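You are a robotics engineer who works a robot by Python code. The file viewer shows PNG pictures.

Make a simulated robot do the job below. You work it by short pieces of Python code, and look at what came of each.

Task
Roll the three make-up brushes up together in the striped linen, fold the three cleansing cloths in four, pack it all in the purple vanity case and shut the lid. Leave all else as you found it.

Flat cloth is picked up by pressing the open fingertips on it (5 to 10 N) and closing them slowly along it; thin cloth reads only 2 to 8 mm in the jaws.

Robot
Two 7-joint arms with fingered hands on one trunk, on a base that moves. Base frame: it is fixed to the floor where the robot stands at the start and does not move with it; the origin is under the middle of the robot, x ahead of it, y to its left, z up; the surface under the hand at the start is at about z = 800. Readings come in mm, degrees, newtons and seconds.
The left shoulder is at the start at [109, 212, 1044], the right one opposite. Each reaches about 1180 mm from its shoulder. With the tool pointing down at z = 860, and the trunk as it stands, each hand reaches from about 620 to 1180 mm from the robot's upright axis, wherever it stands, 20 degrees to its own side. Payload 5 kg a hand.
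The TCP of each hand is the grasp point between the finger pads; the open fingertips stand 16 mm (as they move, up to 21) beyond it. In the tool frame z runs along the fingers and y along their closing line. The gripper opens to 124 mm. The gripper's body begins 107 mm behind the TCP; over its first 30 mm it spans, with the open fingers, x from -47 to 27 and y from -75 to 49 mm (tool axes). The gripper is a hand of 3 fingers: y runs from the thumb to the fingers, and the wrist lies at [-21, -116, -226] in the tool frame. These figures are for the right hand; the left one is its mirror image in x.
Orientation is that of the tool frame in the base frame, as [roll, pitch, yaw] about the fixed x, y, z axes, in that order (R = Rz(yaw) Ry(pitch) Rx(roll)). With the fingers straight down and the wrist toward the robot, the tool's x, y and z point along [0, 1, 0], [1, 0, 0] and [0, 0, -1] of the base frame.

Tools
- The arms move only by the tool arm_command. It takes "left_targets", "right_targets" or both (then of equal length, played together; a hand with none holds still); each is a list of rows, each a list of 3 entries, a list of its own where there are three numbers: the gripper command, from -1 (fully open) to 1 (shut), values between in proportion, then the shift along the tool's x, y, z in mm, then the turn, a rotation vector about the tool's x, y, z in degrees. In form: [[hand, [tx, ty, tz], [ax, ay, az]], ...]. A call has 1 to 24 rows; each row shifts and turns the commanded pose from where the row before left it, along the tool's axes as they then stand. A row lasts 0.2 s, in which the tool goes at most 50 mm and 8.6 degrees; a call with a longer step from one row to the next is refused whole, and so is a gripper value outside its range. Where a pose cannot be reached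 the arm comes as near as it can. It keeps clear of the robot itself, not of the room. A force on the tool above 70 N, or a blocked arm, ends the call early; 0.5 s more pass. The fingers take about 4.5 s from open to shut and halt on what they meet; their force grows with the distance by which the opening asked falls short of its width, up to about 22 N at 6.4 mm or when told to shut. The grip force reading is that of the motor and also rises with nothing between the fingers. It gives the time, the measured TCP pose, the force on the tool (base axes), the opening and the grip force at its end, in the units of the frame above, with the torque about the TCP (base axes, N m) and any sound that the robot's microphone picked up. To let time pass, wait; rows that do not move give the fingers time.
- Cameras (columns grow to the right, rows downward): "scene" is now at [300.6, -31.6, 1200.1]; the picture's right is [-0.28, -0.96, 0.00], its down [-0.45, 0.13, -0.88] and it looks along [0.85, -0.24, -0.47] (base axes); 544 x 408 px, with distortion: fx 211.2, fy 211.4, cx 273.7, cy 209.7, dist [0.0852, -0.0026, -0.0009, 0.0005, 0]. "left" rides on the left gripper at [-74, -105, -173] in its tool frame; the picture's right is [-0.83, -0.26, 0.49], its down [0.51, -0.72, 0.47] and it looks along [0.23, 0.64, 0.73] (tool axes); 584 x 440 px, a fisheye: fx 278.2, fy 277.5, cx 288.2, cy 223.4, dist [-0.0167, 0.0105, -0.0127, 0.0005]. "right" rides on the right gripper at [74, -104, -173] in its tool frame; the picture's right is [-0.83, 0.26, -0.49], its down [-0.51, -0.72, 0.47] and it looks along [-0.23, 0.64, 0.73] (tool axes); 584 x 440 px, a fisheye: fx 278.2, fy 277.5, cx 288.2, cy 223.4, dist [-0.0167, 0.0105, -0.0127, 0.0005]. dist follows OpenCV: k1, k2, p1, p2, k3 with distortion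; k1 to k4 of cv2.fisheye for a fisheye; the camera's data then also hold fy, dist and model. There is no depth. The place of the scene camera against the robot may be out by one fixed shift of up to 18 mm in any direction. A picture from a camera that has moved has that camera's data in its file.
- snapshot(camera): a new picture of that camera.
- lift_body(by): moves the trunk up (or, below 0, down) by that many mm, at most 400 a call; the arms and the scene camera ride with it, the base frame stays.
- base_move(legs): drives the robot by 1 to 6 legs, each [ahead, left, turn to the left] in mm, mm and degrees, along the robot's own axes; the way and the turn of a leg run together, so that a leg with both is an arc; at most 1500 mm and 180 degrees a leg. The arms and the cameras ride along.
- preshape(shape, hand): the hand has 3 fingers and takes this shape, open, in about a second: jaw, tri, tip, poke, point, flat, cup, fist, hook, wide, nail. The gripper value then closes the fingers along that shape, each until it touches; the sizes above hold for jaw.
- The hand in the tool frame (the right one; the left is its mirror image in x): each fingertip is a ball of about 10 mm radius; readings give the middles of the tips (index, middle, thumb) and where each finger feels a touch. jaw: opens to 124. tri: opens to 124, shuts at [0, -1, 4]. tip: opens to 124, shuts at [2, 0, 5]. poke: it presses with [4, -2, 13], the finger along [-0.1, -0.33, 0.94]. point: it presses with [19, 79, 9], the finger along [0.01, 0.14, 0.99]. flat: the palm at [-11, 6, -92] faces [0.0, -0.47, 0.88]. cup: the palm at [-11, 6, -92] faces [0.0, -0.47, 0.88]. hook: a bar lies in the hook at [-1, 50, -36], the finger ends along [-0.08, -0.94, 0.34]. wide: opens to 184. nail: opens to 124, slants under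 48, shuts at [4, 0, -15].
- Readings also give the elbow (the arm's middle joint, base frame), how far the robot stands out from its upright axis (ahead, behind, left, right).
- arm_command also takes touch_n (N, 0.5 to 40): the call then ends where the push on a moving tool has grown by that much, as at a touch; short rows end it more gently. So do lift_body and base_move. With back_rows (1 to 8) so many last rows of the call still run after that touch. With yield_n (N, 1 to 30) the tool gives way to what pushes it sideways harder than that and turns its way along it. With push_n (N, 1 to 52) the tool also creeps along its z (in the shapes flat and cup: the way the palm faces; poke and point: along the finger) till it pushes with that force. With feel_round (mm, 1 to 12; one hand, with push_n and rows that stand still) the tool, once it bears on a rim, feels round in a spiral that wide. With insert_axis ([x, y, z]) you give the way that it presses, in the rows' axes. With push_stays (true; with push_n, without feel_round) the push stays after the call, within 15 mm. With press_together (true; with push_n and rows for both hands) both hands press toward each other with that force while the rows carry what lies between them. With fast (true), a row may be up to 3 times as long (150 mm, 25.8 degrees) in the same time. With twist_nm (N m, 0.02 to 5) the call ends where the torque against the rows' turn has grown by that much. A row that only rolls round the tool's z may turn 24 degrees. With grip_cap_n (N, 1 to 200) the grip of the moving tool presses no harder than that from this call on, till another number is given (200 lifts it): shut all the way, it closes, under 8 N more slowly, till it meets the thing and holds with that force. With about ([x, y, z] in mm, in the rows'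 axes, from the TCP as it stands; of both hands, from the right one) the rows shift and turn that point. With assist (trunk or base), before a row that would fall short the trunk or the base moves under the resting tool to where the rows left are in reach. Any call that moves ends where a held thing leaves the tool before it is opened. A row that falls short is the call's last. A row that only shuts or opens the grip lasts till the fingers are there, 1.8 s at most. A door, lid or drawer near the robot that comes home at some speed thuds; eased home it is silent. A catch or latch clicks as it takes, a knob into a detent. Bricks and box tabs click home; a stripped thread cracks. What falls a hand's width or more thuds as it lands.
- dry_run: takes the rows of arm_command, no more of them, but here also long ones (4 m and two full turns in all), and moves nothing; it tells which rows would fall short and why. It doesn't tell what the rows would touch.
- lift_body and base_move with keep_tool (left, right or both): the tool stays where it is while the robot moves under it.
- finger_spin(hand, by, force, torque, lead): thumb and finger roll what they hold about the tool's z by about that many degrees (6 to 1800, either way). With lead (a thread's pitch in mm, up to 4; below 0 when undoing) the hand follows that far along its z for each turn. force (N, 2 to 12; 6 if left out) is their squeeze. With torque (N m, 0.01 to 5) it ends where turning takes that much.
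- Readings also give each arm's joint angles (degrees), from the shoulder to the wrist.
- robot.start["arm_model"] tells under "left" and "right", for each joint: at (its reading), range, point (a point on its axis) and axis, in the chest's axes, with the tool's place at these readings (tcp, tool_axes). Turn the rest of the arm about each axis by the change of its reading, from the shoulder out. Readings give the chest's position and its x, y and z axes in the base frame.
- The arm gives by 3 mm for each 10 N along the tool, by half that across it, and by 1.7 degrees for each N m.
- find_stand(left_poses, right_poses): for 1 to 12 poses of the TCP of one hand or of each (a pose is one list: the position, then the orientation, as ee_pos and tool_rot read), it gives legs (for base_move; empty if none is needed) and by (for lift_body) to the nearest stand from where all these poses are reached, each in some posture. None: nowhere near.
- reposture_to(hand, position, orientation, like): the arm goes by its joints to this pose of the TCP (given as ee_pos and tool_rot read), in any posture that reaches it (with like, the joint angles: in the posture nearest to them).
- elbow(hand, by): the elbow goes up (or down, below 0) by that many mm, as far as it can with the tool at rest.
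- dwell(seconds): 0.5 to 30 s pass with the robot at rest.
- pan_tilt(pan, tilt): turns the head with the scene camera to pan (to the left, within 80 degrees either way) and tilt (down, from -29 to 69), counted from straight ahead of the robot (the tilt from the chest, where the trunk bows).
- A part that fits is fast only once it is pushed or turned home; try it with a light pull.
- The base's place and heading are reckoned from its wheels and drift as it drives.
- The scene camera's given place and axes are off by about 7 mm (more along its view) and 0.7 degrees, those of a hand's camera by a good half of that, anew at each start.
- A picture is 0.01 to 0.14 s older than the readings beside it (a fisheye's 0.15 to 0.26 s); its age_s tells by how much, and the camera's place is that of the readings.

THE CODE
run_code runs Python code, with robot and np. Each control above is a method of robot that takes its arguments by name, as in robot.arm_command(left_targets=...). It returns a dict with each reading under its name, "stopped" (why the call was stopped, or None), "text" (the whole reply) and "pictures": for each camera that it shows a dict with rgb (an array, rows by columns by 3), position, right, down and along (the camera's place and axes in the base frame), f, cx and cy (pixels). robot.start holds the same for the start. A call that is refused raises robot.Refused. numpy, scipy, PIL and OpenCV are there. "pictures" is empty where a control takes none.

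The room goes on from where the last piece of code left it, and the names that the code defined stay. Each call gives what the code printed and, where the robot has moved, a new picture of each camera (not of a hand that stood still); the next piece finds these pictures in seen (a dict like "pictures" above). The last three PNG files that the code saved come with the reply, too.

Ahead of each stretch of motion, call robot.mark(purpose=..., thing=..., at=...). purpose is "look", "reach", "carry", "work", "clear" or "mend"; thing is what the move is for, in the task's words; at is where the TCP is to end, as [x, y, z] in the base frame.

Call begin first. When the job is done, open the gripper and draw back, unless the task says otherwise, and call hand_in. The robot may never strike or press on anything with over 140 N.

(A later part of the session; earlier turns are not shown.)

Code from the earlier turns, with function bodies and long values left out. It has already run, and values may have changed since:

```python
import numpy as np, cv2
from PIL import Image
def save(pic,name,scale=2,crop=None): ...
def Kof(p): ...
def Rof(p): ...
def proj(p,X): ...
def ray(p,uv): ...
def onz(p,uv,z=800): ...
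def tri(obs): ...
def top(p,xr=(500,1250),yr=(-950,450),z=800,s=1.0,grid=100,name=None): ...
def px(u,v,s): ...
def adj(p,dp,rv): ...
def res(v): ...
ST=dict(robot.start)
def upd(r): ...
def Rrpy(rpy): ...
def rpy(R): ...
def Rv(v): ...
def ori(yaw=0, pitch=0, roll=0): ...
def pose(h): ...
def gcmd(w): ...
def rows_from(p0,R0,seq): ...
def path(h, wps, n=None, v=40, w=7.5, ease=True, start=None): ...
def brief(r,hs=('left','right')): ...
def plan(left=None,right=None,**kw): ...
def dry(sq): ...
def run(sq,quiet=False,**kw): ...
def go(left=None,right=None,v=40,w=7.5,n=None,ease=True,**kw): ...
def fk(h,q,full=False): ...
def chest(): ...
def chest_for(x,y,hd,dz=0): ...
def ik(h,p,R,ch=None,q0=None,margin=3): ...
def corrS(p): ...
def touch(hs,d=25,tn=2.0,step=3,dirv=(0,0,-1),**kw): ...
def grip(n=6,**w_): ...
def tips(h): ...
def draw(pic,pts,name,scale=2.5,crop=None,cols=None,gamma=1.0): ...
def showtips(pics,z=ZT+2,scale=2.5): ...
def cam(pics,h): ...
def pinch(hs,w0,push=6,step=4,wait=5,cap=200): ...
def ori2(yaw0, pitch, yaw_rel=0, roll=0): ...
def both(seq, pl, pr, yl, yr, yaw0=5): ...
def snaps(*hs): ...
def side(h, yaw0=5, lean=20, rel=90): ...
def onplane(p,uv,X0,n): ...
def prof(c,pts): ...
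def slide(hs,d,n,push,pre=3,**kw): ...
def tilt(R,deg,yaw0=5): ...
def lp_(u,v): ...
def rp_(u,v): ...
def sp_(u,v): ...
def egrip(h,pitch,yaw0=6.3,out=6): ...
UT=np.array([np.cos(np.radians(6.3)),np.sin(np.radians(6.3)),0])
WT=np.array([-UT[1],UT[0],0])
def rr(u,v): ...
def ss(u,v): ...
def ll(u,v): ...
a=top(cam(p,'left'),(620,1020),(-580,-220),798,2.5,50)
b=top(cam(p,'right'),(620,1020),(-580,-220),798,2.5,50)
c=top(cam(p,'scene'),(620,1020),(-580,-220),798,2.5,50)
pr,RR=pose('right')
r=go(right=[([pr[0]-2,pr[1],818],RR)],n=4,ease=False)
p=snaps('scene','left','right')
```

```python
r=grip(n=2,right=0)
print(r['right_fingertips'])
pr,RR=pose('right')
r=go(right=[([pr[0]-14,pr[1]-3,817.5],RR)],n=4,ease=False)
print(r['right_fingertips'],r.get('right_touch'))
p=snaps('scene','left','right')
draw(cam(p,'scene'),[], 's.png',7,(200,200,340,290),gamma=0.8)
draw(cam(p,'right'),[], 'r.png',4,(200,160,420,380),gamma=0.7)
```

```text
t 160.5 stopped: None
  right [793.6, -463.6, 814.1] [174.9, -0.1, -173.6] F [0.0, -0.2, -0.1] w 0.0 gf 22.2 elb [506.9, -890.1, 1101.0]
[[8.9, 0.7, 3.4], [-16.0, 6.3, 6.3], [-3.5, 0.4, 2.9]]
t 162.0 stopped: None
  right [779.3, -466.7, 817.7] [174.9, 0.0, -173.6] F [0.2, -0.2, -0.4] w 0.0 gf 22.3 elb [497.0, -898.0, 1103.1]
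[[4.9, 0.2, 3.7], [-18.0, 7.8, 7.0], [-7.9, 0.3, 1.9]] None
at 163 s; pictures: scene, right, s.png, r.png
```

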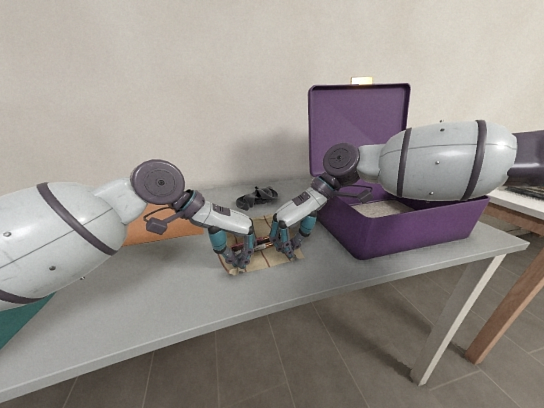

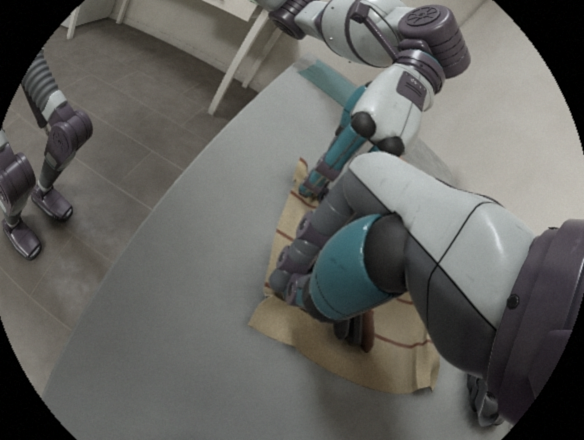

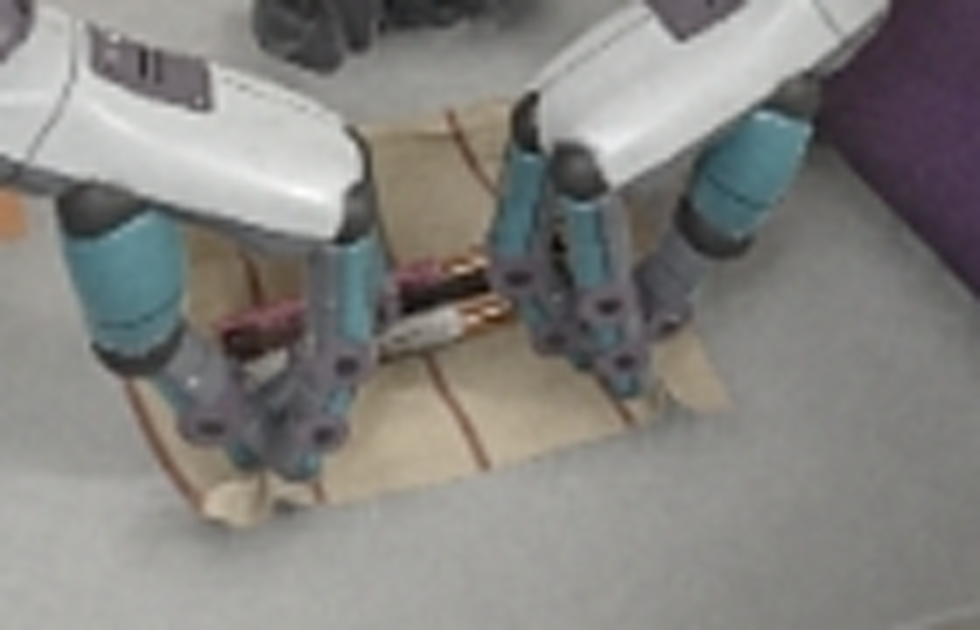

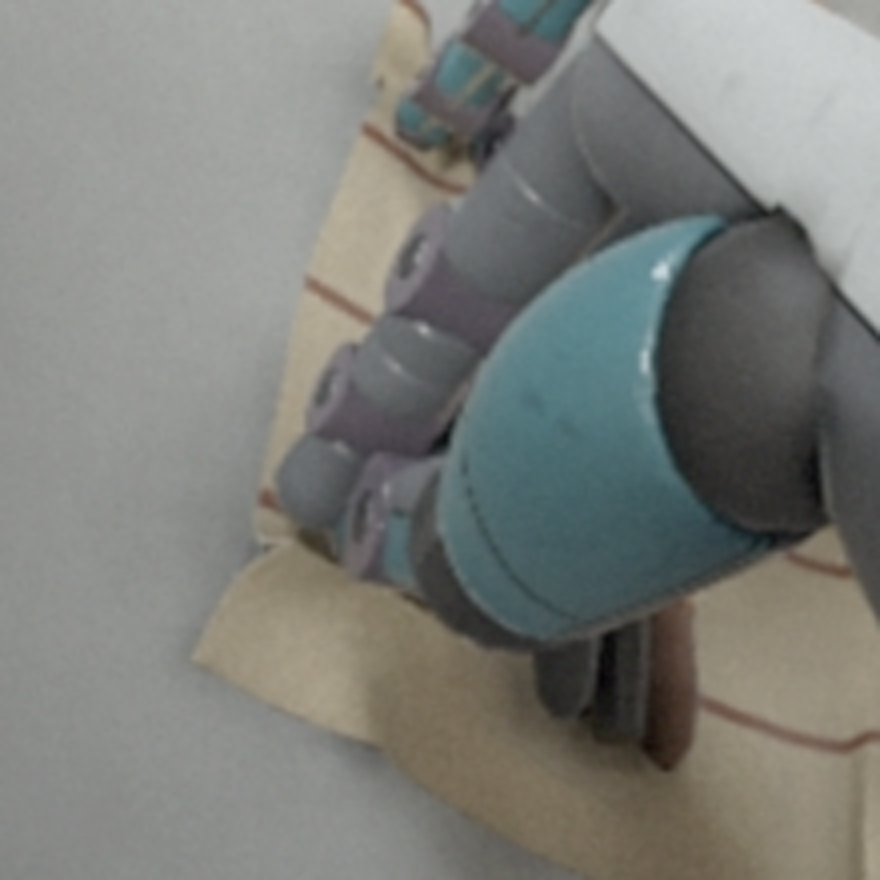

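```python
pr,RR=pose('right')
RR=ori(6.3+90,3)
r=go(right=[(pr+[3,0,9],None,gcmd(38)),([792,-464,826],RR)],n=4,ease=False)
print(tips('right'))
p=snaps('scene','left','right')
draw(cam(p,'scene'),[], 's.png',7,(200,200,340,290),gamma=0.8)
draw(cam(p,'right'),[], 'r.png',4,(200,160,420,380),gamma=0.7)
top(cam(p,'right'),(700,900),(-560,-380),798,4,20,'t.png');
```

```text
t 163.9 stopped: None
  right [792.0, -463.3, 825.7] [177.0, -0.1, -173.6] F [-0.1, 0.4, -0.2] w 38.2 gf 0.1 elb [508.2, -887.1, 1112.0]
[[ 779.7 -436.5  822.4]
 [ 803.3 -432.9  822.6]
 [ 796.4 -492.9  820.7]]
at 164 s; pictures: scene, right, s.png, r.png, t.png
```

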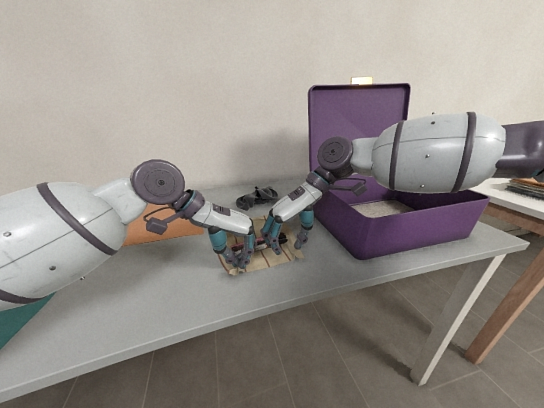

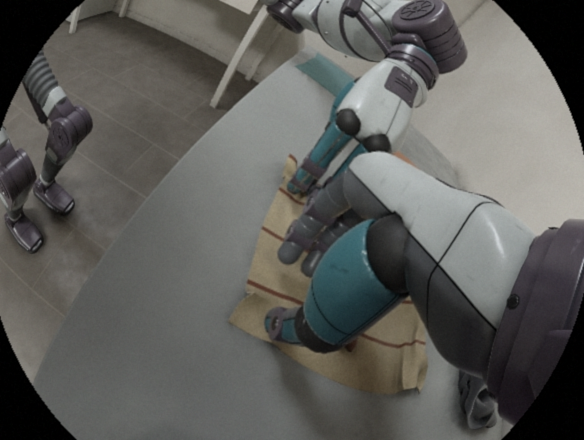

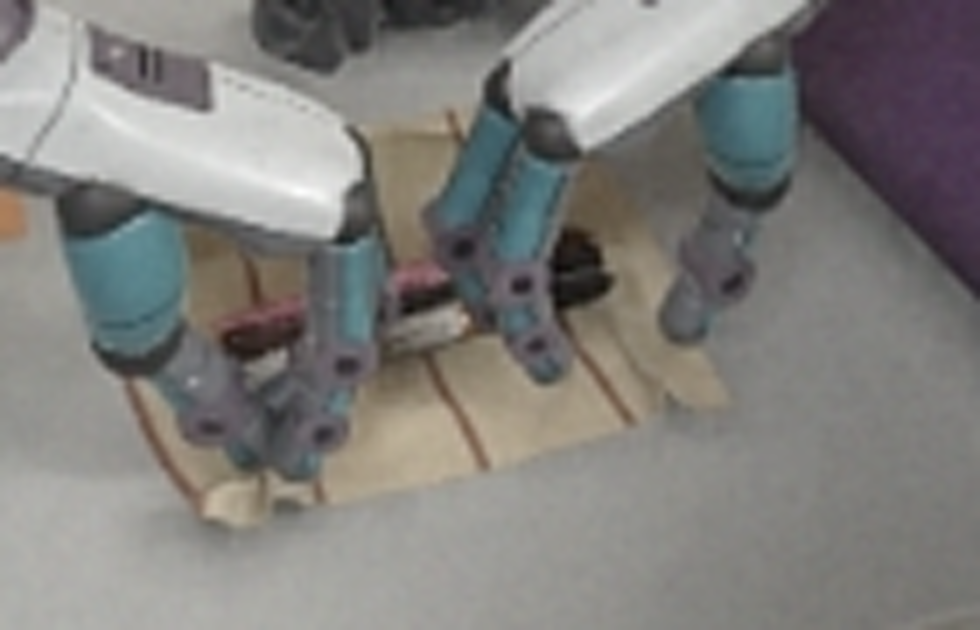

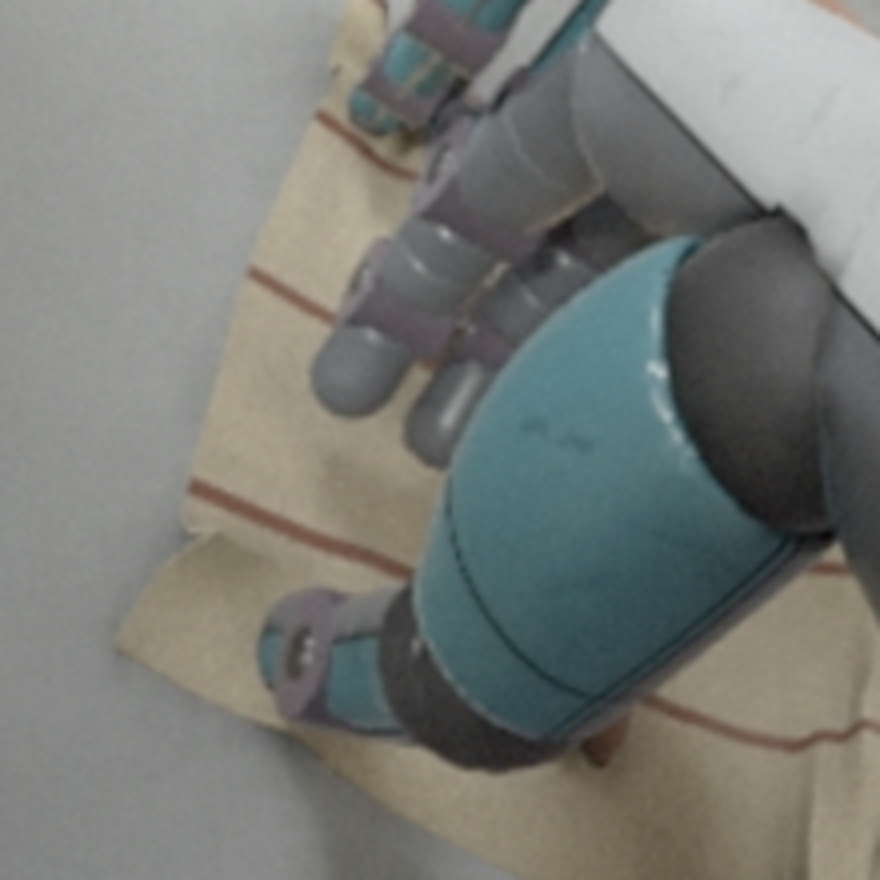

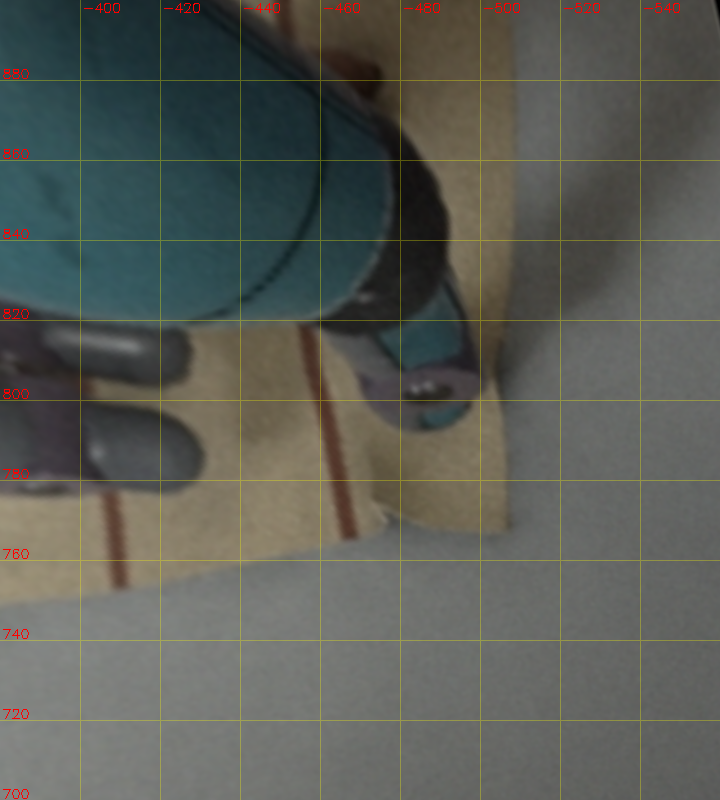

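```python
def apinch(hs,w0,share=1.0,push=7,step=4,wait=4,cap=200,wend=0):
    # share=1: the fingers stay and the thumb travels; -1: the thumb stays; 0: both travel
    ws=[w0]*wait+list(np.arange(w0-step,3,-step))+[wend,wend]
    sq={}
    for h in hs:
        p_,R_=pose(h); sh=share[h] if isinstance(share,dict) else share
        sq[h]=[(p_+R_[:,1]*sh*(w0-max(x,4))/2,R_,gcmd(x)) for x in ws]
    r=run(sq,push_n=push,grip_cap_n=cap)
    for h in hs: print(r[h+'_fingertips'],r.get(h+'_touch'))
    return r
r=go(right=[([791,-464.5,817],None)],n=2,ease=False)
r=apinch(['right'],38,0.9,push=7)
p=snaps('scene','left','right')
draw(cam(p,'scene'),[], 's.png',7,(200,200,340,290),gamma=0.8)
draw(cam(p,'right'),[], 'r.png',4,(200,160,420,380),gamma=0.7)
```

```text
t 164.9 stopped: None
  right [790.6, -465.2, 818.1] [177.0, -0.1, -173.6] F [-0.4, 0.3, -0.1] w 38.4 gf 0.0 elb [506.9, -888.0, 1109.2]
t 168.2 stopped: None
  right [789.3, -449.3, 811.1] [176.9, -0.1, -173.6] F [-0.1, -1.6, 9.2] w 6.9 gf 23.0 elb [514.9, -880.0, 1109.0]
[[9.4, 10.2, 4.6], [-15.1, 8.0, 2.2], [1.4, -6.8, 0.7]] [[13.6, 10.9, 15.0], None, [6.8, -9.8, 14.2]]
at 168 s; pictures: scene, right, s.png, r.png
```

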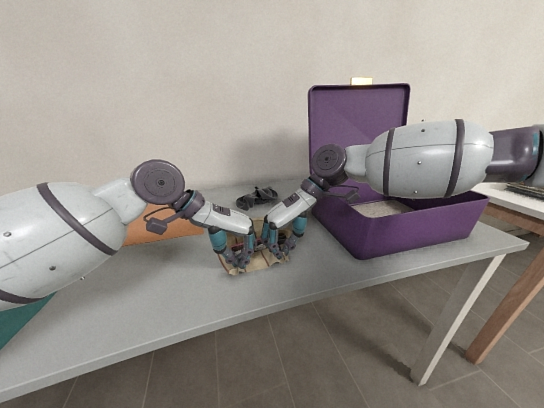

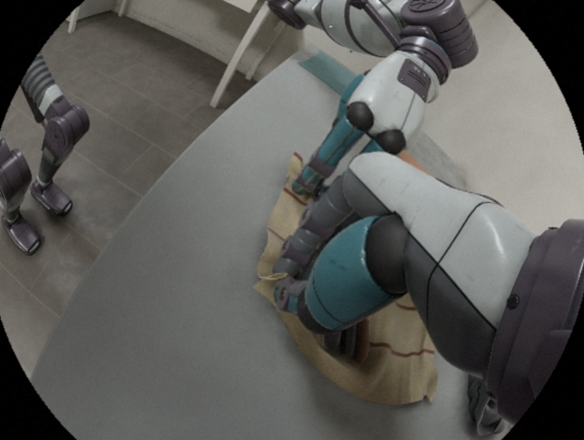

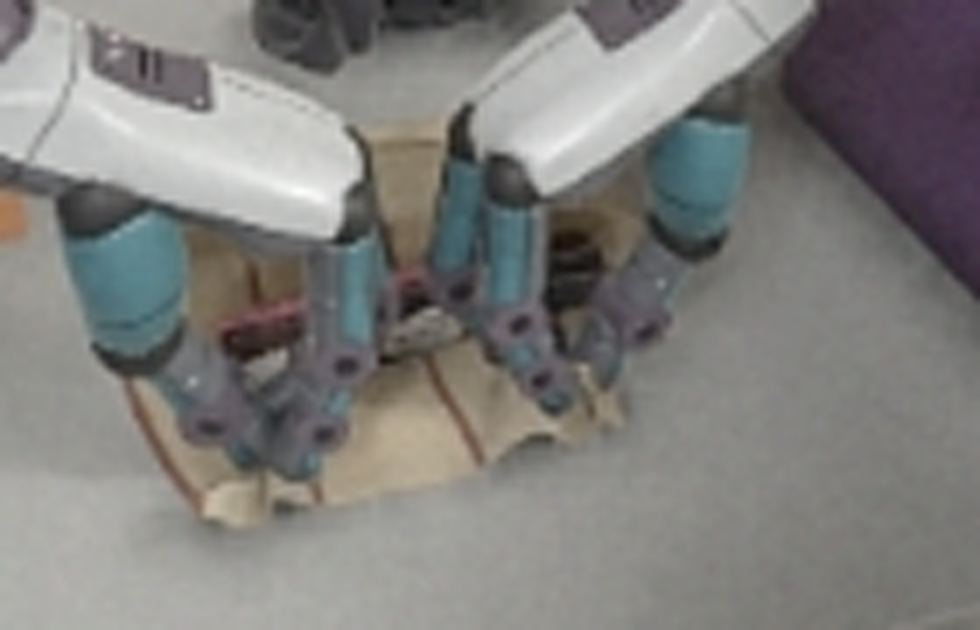

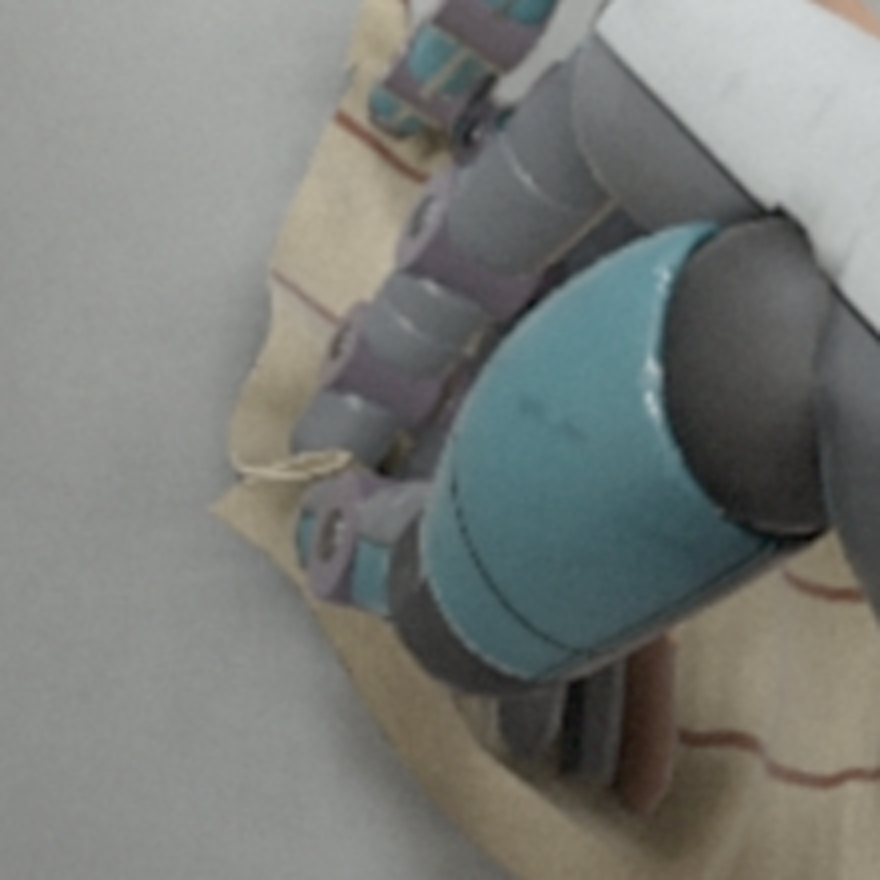

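```python
robot.mark(purpose='work',thing='striped linen',at=[660,-400,818])
pl,RL=pose('left'); pr,RR=pose('right')
r=go(right=[([pr[0]-1,pr[1]-2,816],RR),([768,-460,817],RR)],left=[([pl[0],pl[1],816],RL),([756,-331,817],RL)],n=6)
print(r['right_fingertips'],r.get('right_touch'))
p=snaps('scene','left','right')
draw(cam(p,'scene'),[], 's.png',7,(200,200,340,290),gamma=0.8)
draw(cam(p,'right'),[], 'r.png',4,(200,160,420,380),gamma=0.7)
```

```text
t 169.9 stopped: None
  left [757.1, -330.6, 817.1] [175.8, 0.3, 6.2] F [0.2, 0.1, 0.0] w 0.0 gf 21.8 elb [513.0, 146.0, 910.0]
  right [767.5, -459.9, 812.7] [177.0, -0.1, -173.6] F [-0.1, 0.2, -0.1] w 2.6 gf 22.1 elb [498.0, -895.9, 1109.7]
[[8.4, 10.9, 4.4], [-14.9, 6.7, 3.0], [2.7, -5.7, 2.0]] None
at 170 s; pictures: scene, right, left, s.png, r.png
```

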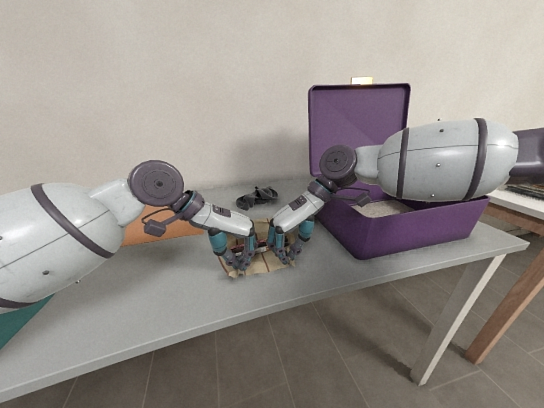

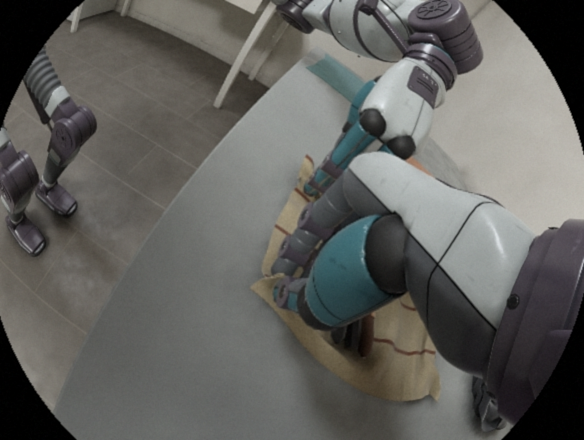

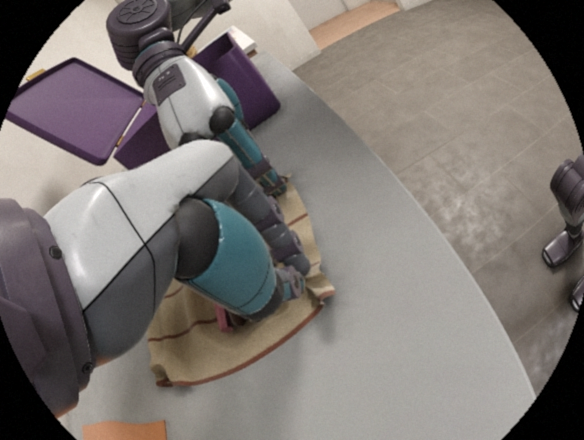

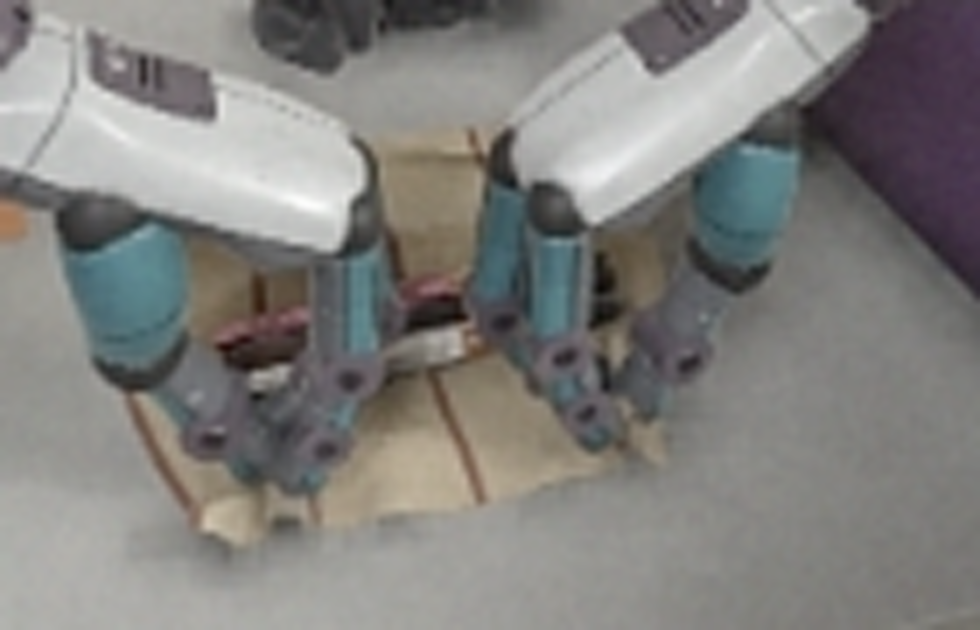

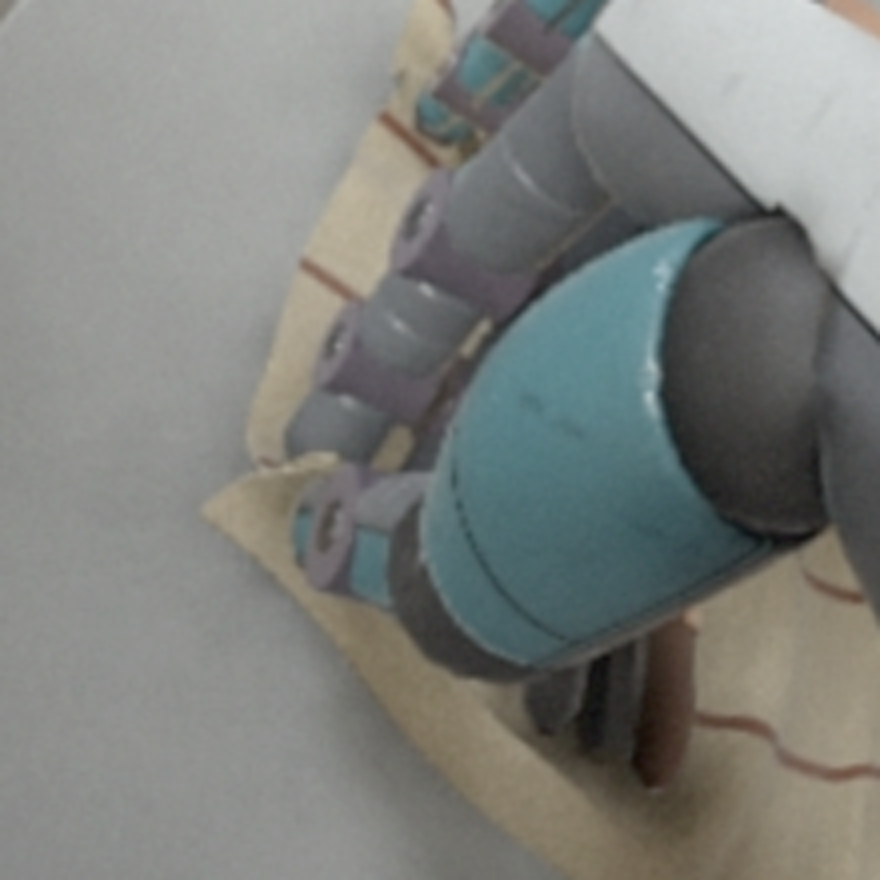

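```python
pr,RR=pose('right')
r=go(right=[([pr[0]-3,pr[1]-1,817.5],RR)],n=2,ease=False)
p=snaps('scene','left','right')
a=top(cam(p,'left'),(620,900),(-560,-240),798,3,50)
b=top(cam(p,'right'),(620,900),(-560,-240),798,3,50)
c=top(cam(p,'scene'),(620,900),(-560,-240),798,3,50)
Image.fromarray(a).save('l.png');Image.fromarray(b).save('r.png');Image.fromarray(c).save('s.png')
```

```text
t 170.5 stopped: None
  right [764.2, -460.7, 817.6] [177.0, 0.0, -173.6] F [0.1, 0.0, -0.4] w 2.5 gf 22.2 elb [496.0, -898.1, 1112.2]
at 171 s; pictures: scene, right, l.png, r.png, s.png
```

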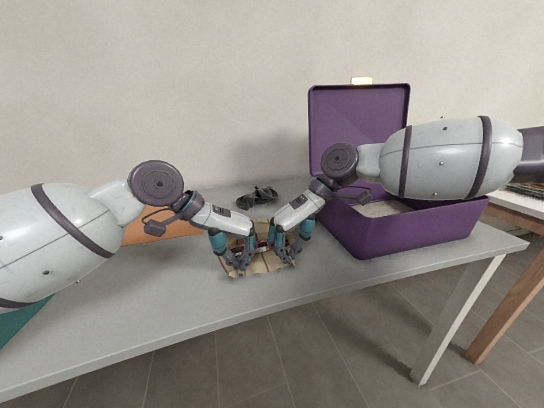

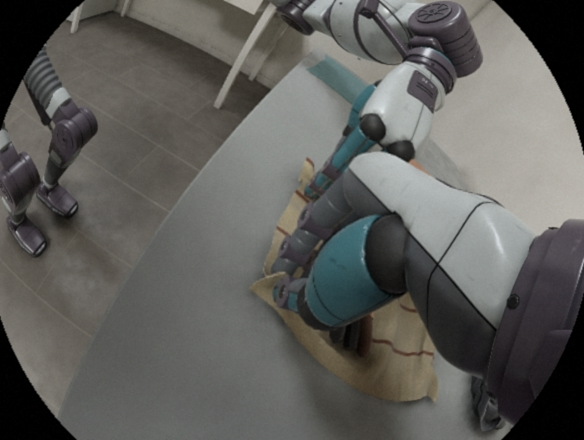

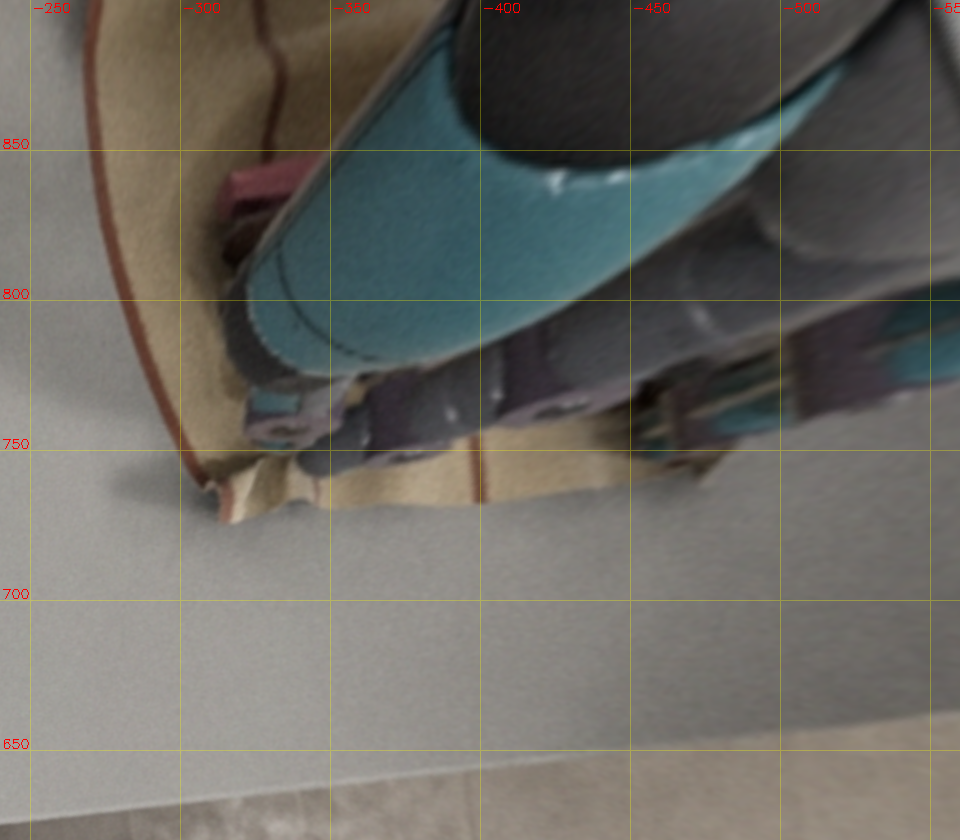

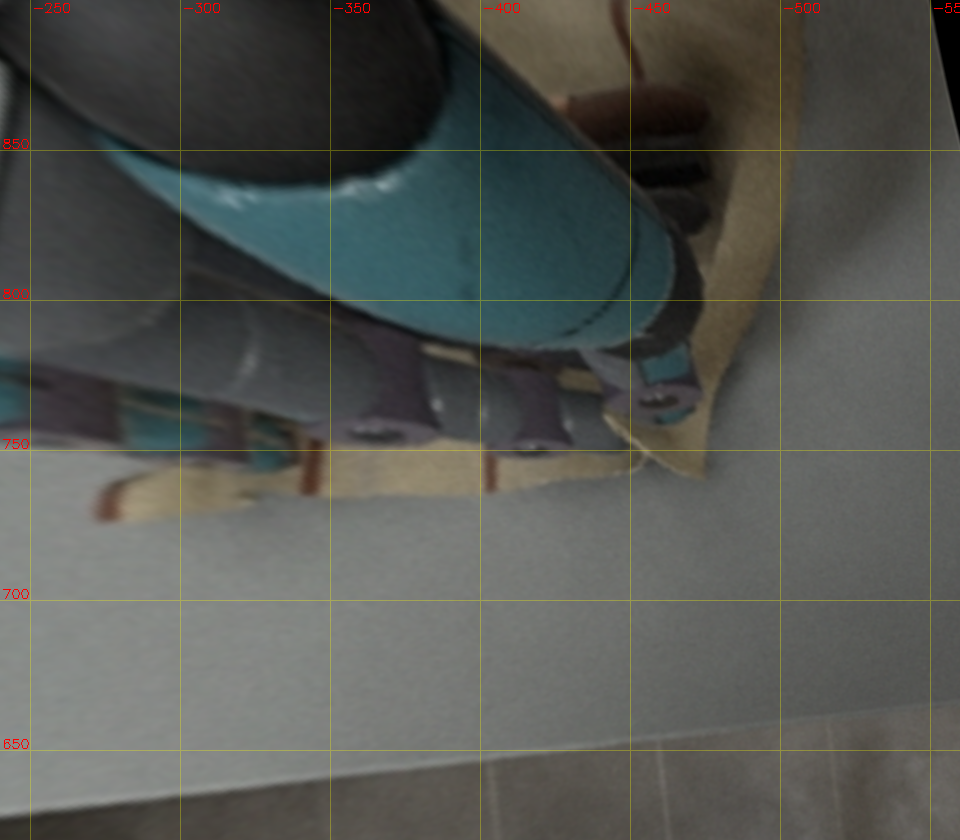

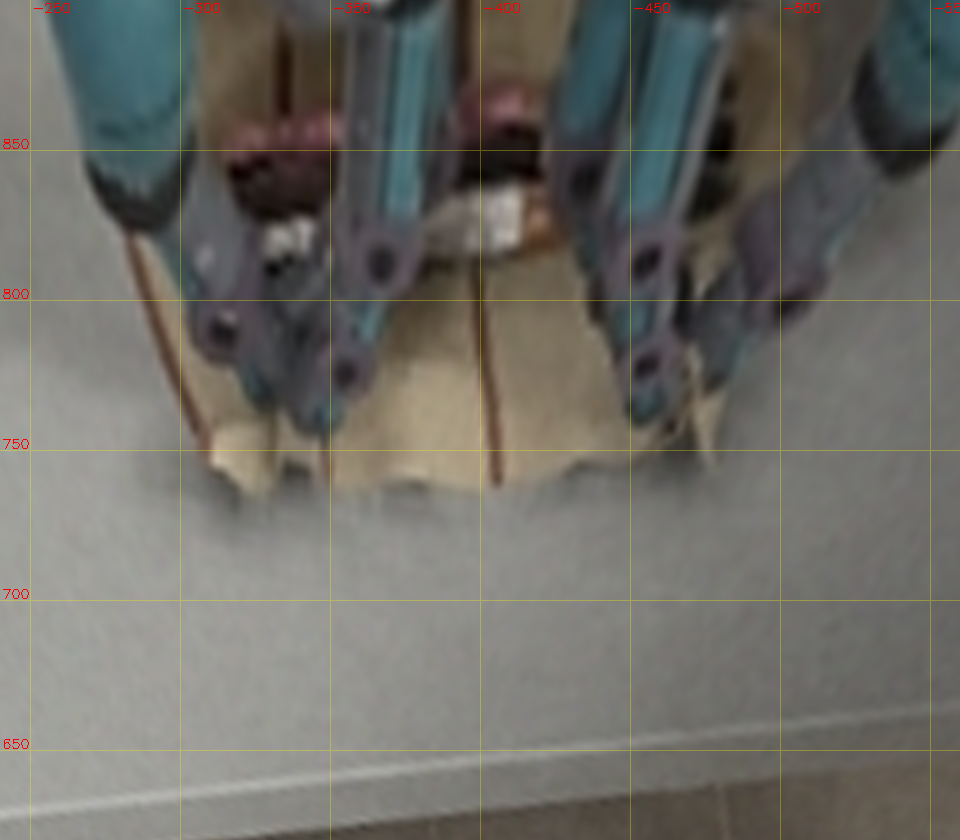

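```python
r=upd(robot.base_move(legs=[[-104,0,0]]))
brief(r,['left','right']); print(ST['robot x, y, heading'])
p=snaps('scene','left','right')
a=top(cam(p,'left'),(560,840),(-560,-240),798,3,50)
b=top(cam(p,'right'),(560,840),(-560,-240),798,3,50)
Image.fromarray(a).save('l.png');Image.fromarray(b).save('r.png')
draw(cam(p,'scene'),[], 's.png',7,(200,200,340,290),gamma=0.8)
```

```text
t 172.3 stopped: None
  left [653.1, -340.4, 816.3] [175.8, 0.4, 6.2] F [-0.1, 0.2, 0.0] w 0.0 gf 22.2 elb [409.0, 135.8, 910.2]
  right [661.3, -470.1, 817.3] [177.0, -0.1, -173.6] F [0.0, 0.0, -0.5] w 2.5 gf 22.5 elb [392.2, -906.8, 1111.9]
[-50.6, -352.9, 5.0]
at 172 s; pictures: scene, right, left, l.png, r.png, s.png
```

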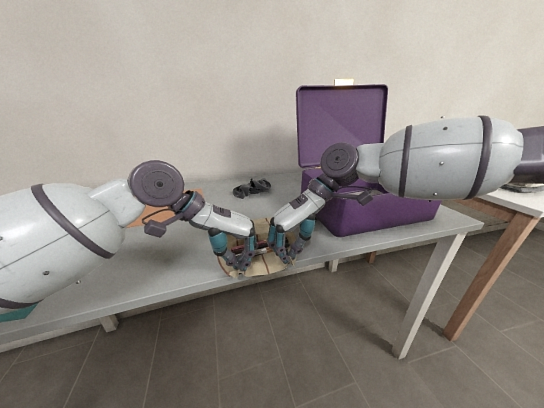

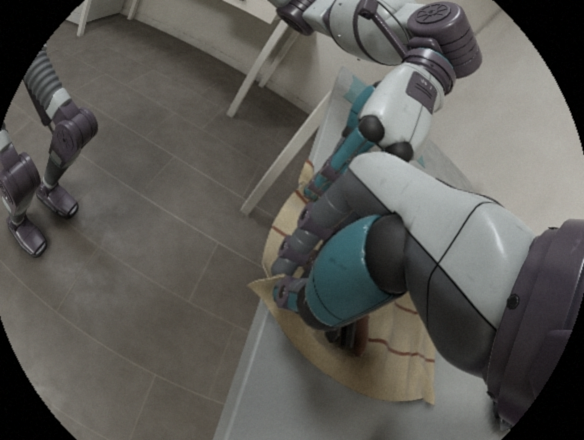

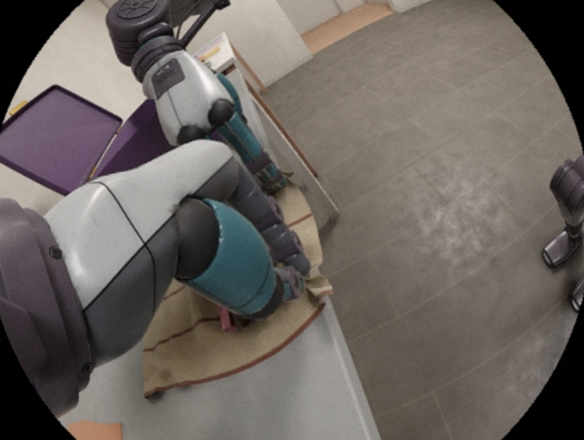

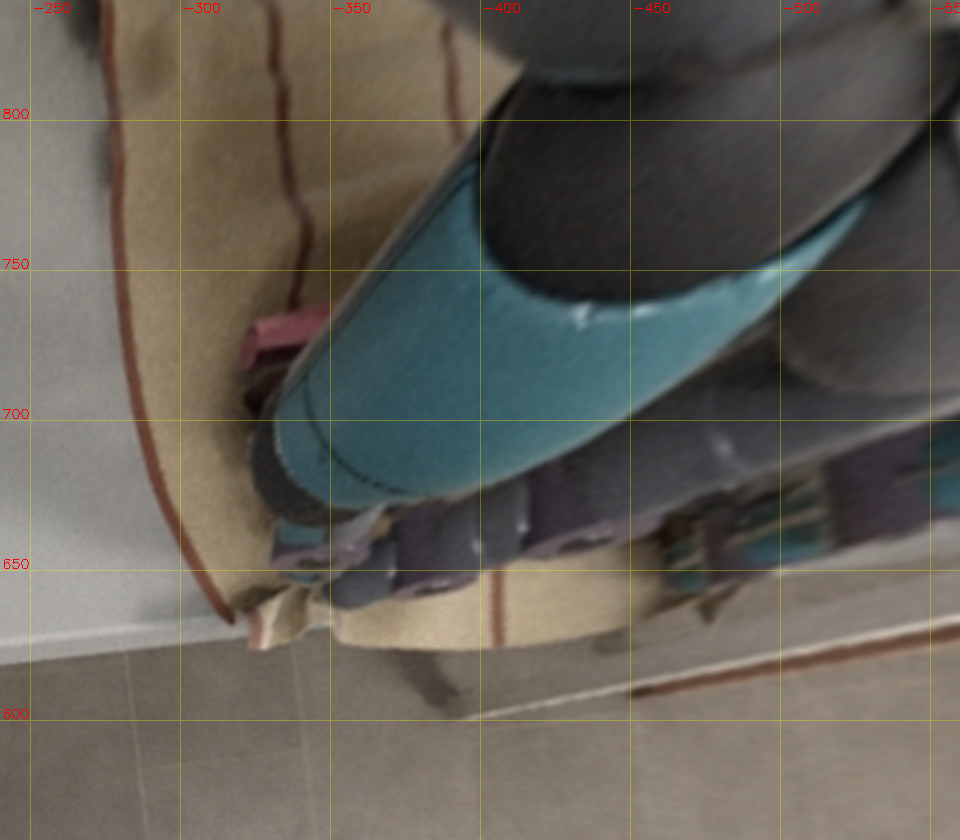

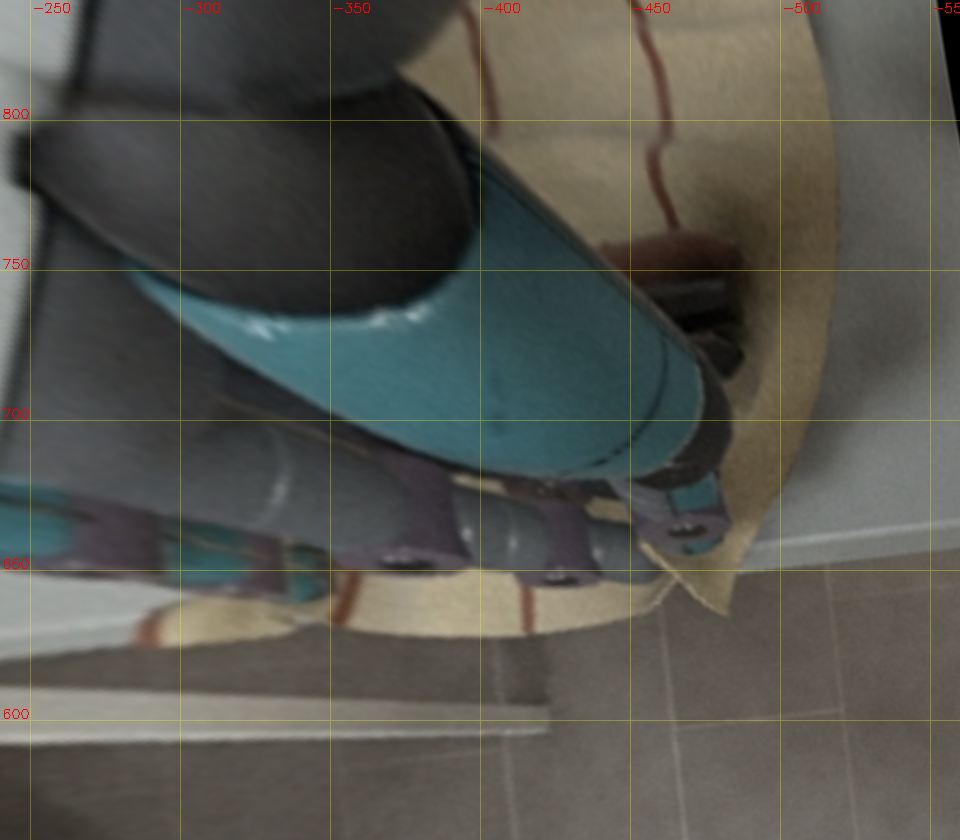

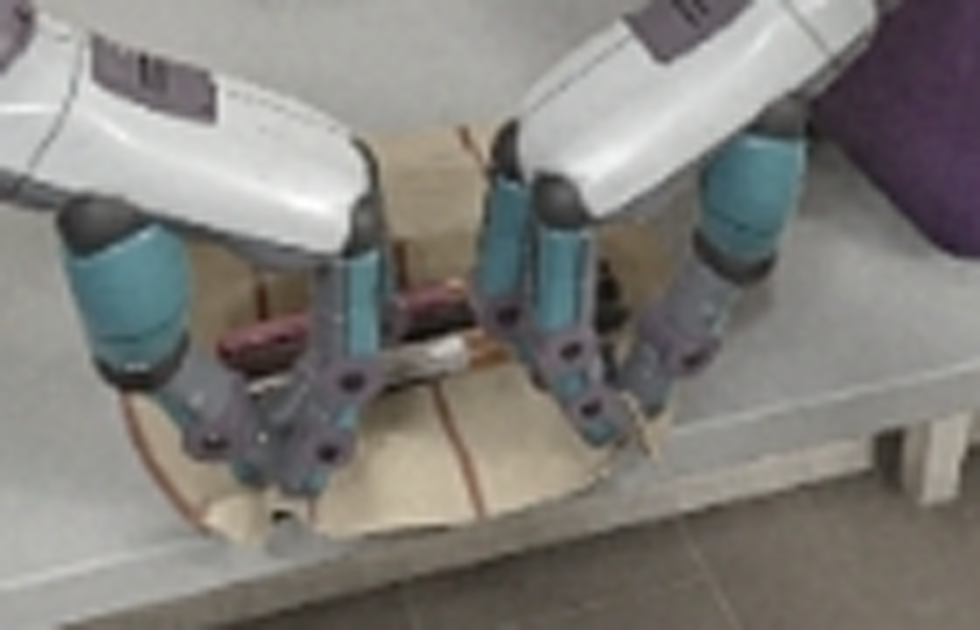

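```python
robot.mark(purpose='clear',thing='striped linen',at=[660,-410,815])
sq={}
ws=[0,0,0,0,12,16,20,24,28,32,36,40,40]
for h,out,fw in(('left',9,0),('right',19,4)):
    p_,R_=pose(h); o=(WT if h=='left' else -WT)
    sq[h]=[(p_+o*out*x/40+UT*fw*min(1,(i+1)/4)+[0,0,-2.5*min(1,(i+1)/2)],R_,gcmd(x)) for i,x in enumerate(ws)]
print(WT,UT)
r=run(sq,push_n=3)
print(tips('left'),tips('right'))
p=snaps('scene','left','right')
a=top(cam(p,'left'),(560,840),(-560,-240),798,3,50)
b=top(cam(p,'right'),(560,840),(-560,-240),798,3,50)
Image.fromarray(a).save('l.png');Image.fromarray(b).save('r.png')
draw(cam(p,'scene'),[], 's.png',7,(200,200,340,290),gamma=0.8)
```

```text
[-0.1  1.   0. ] [1.  0.1 0. ]
t 175.4 stopped: None
  left [651.9, -331.5, 815.1] [175.8, 0.3, 6.2] F [0.0, 0.0, 0.5] w 38.0 gf 0.2 elb [404.0, 142.0, 908.1]
  right [666.7, -488.9, 815.2] [177.0, -0.1, -173.6] F [-0.1, 0.3, -0.7] w 38.9 gf 0.1 elb [385.1, -914.1, 1109.0]
[[ 645.7 -362.1  811.4]
 [ 669.8 -358.4  812.2]
 [ 650.  -301.9  810.8]] [[ 655.1 -460.9  811.5]
 [ 679.5 -457.   811.9]
 [ 671.2 -518.3  809.6]]
at 175 s; pictures: scene, right, left, l.png, r.png, s.png
```

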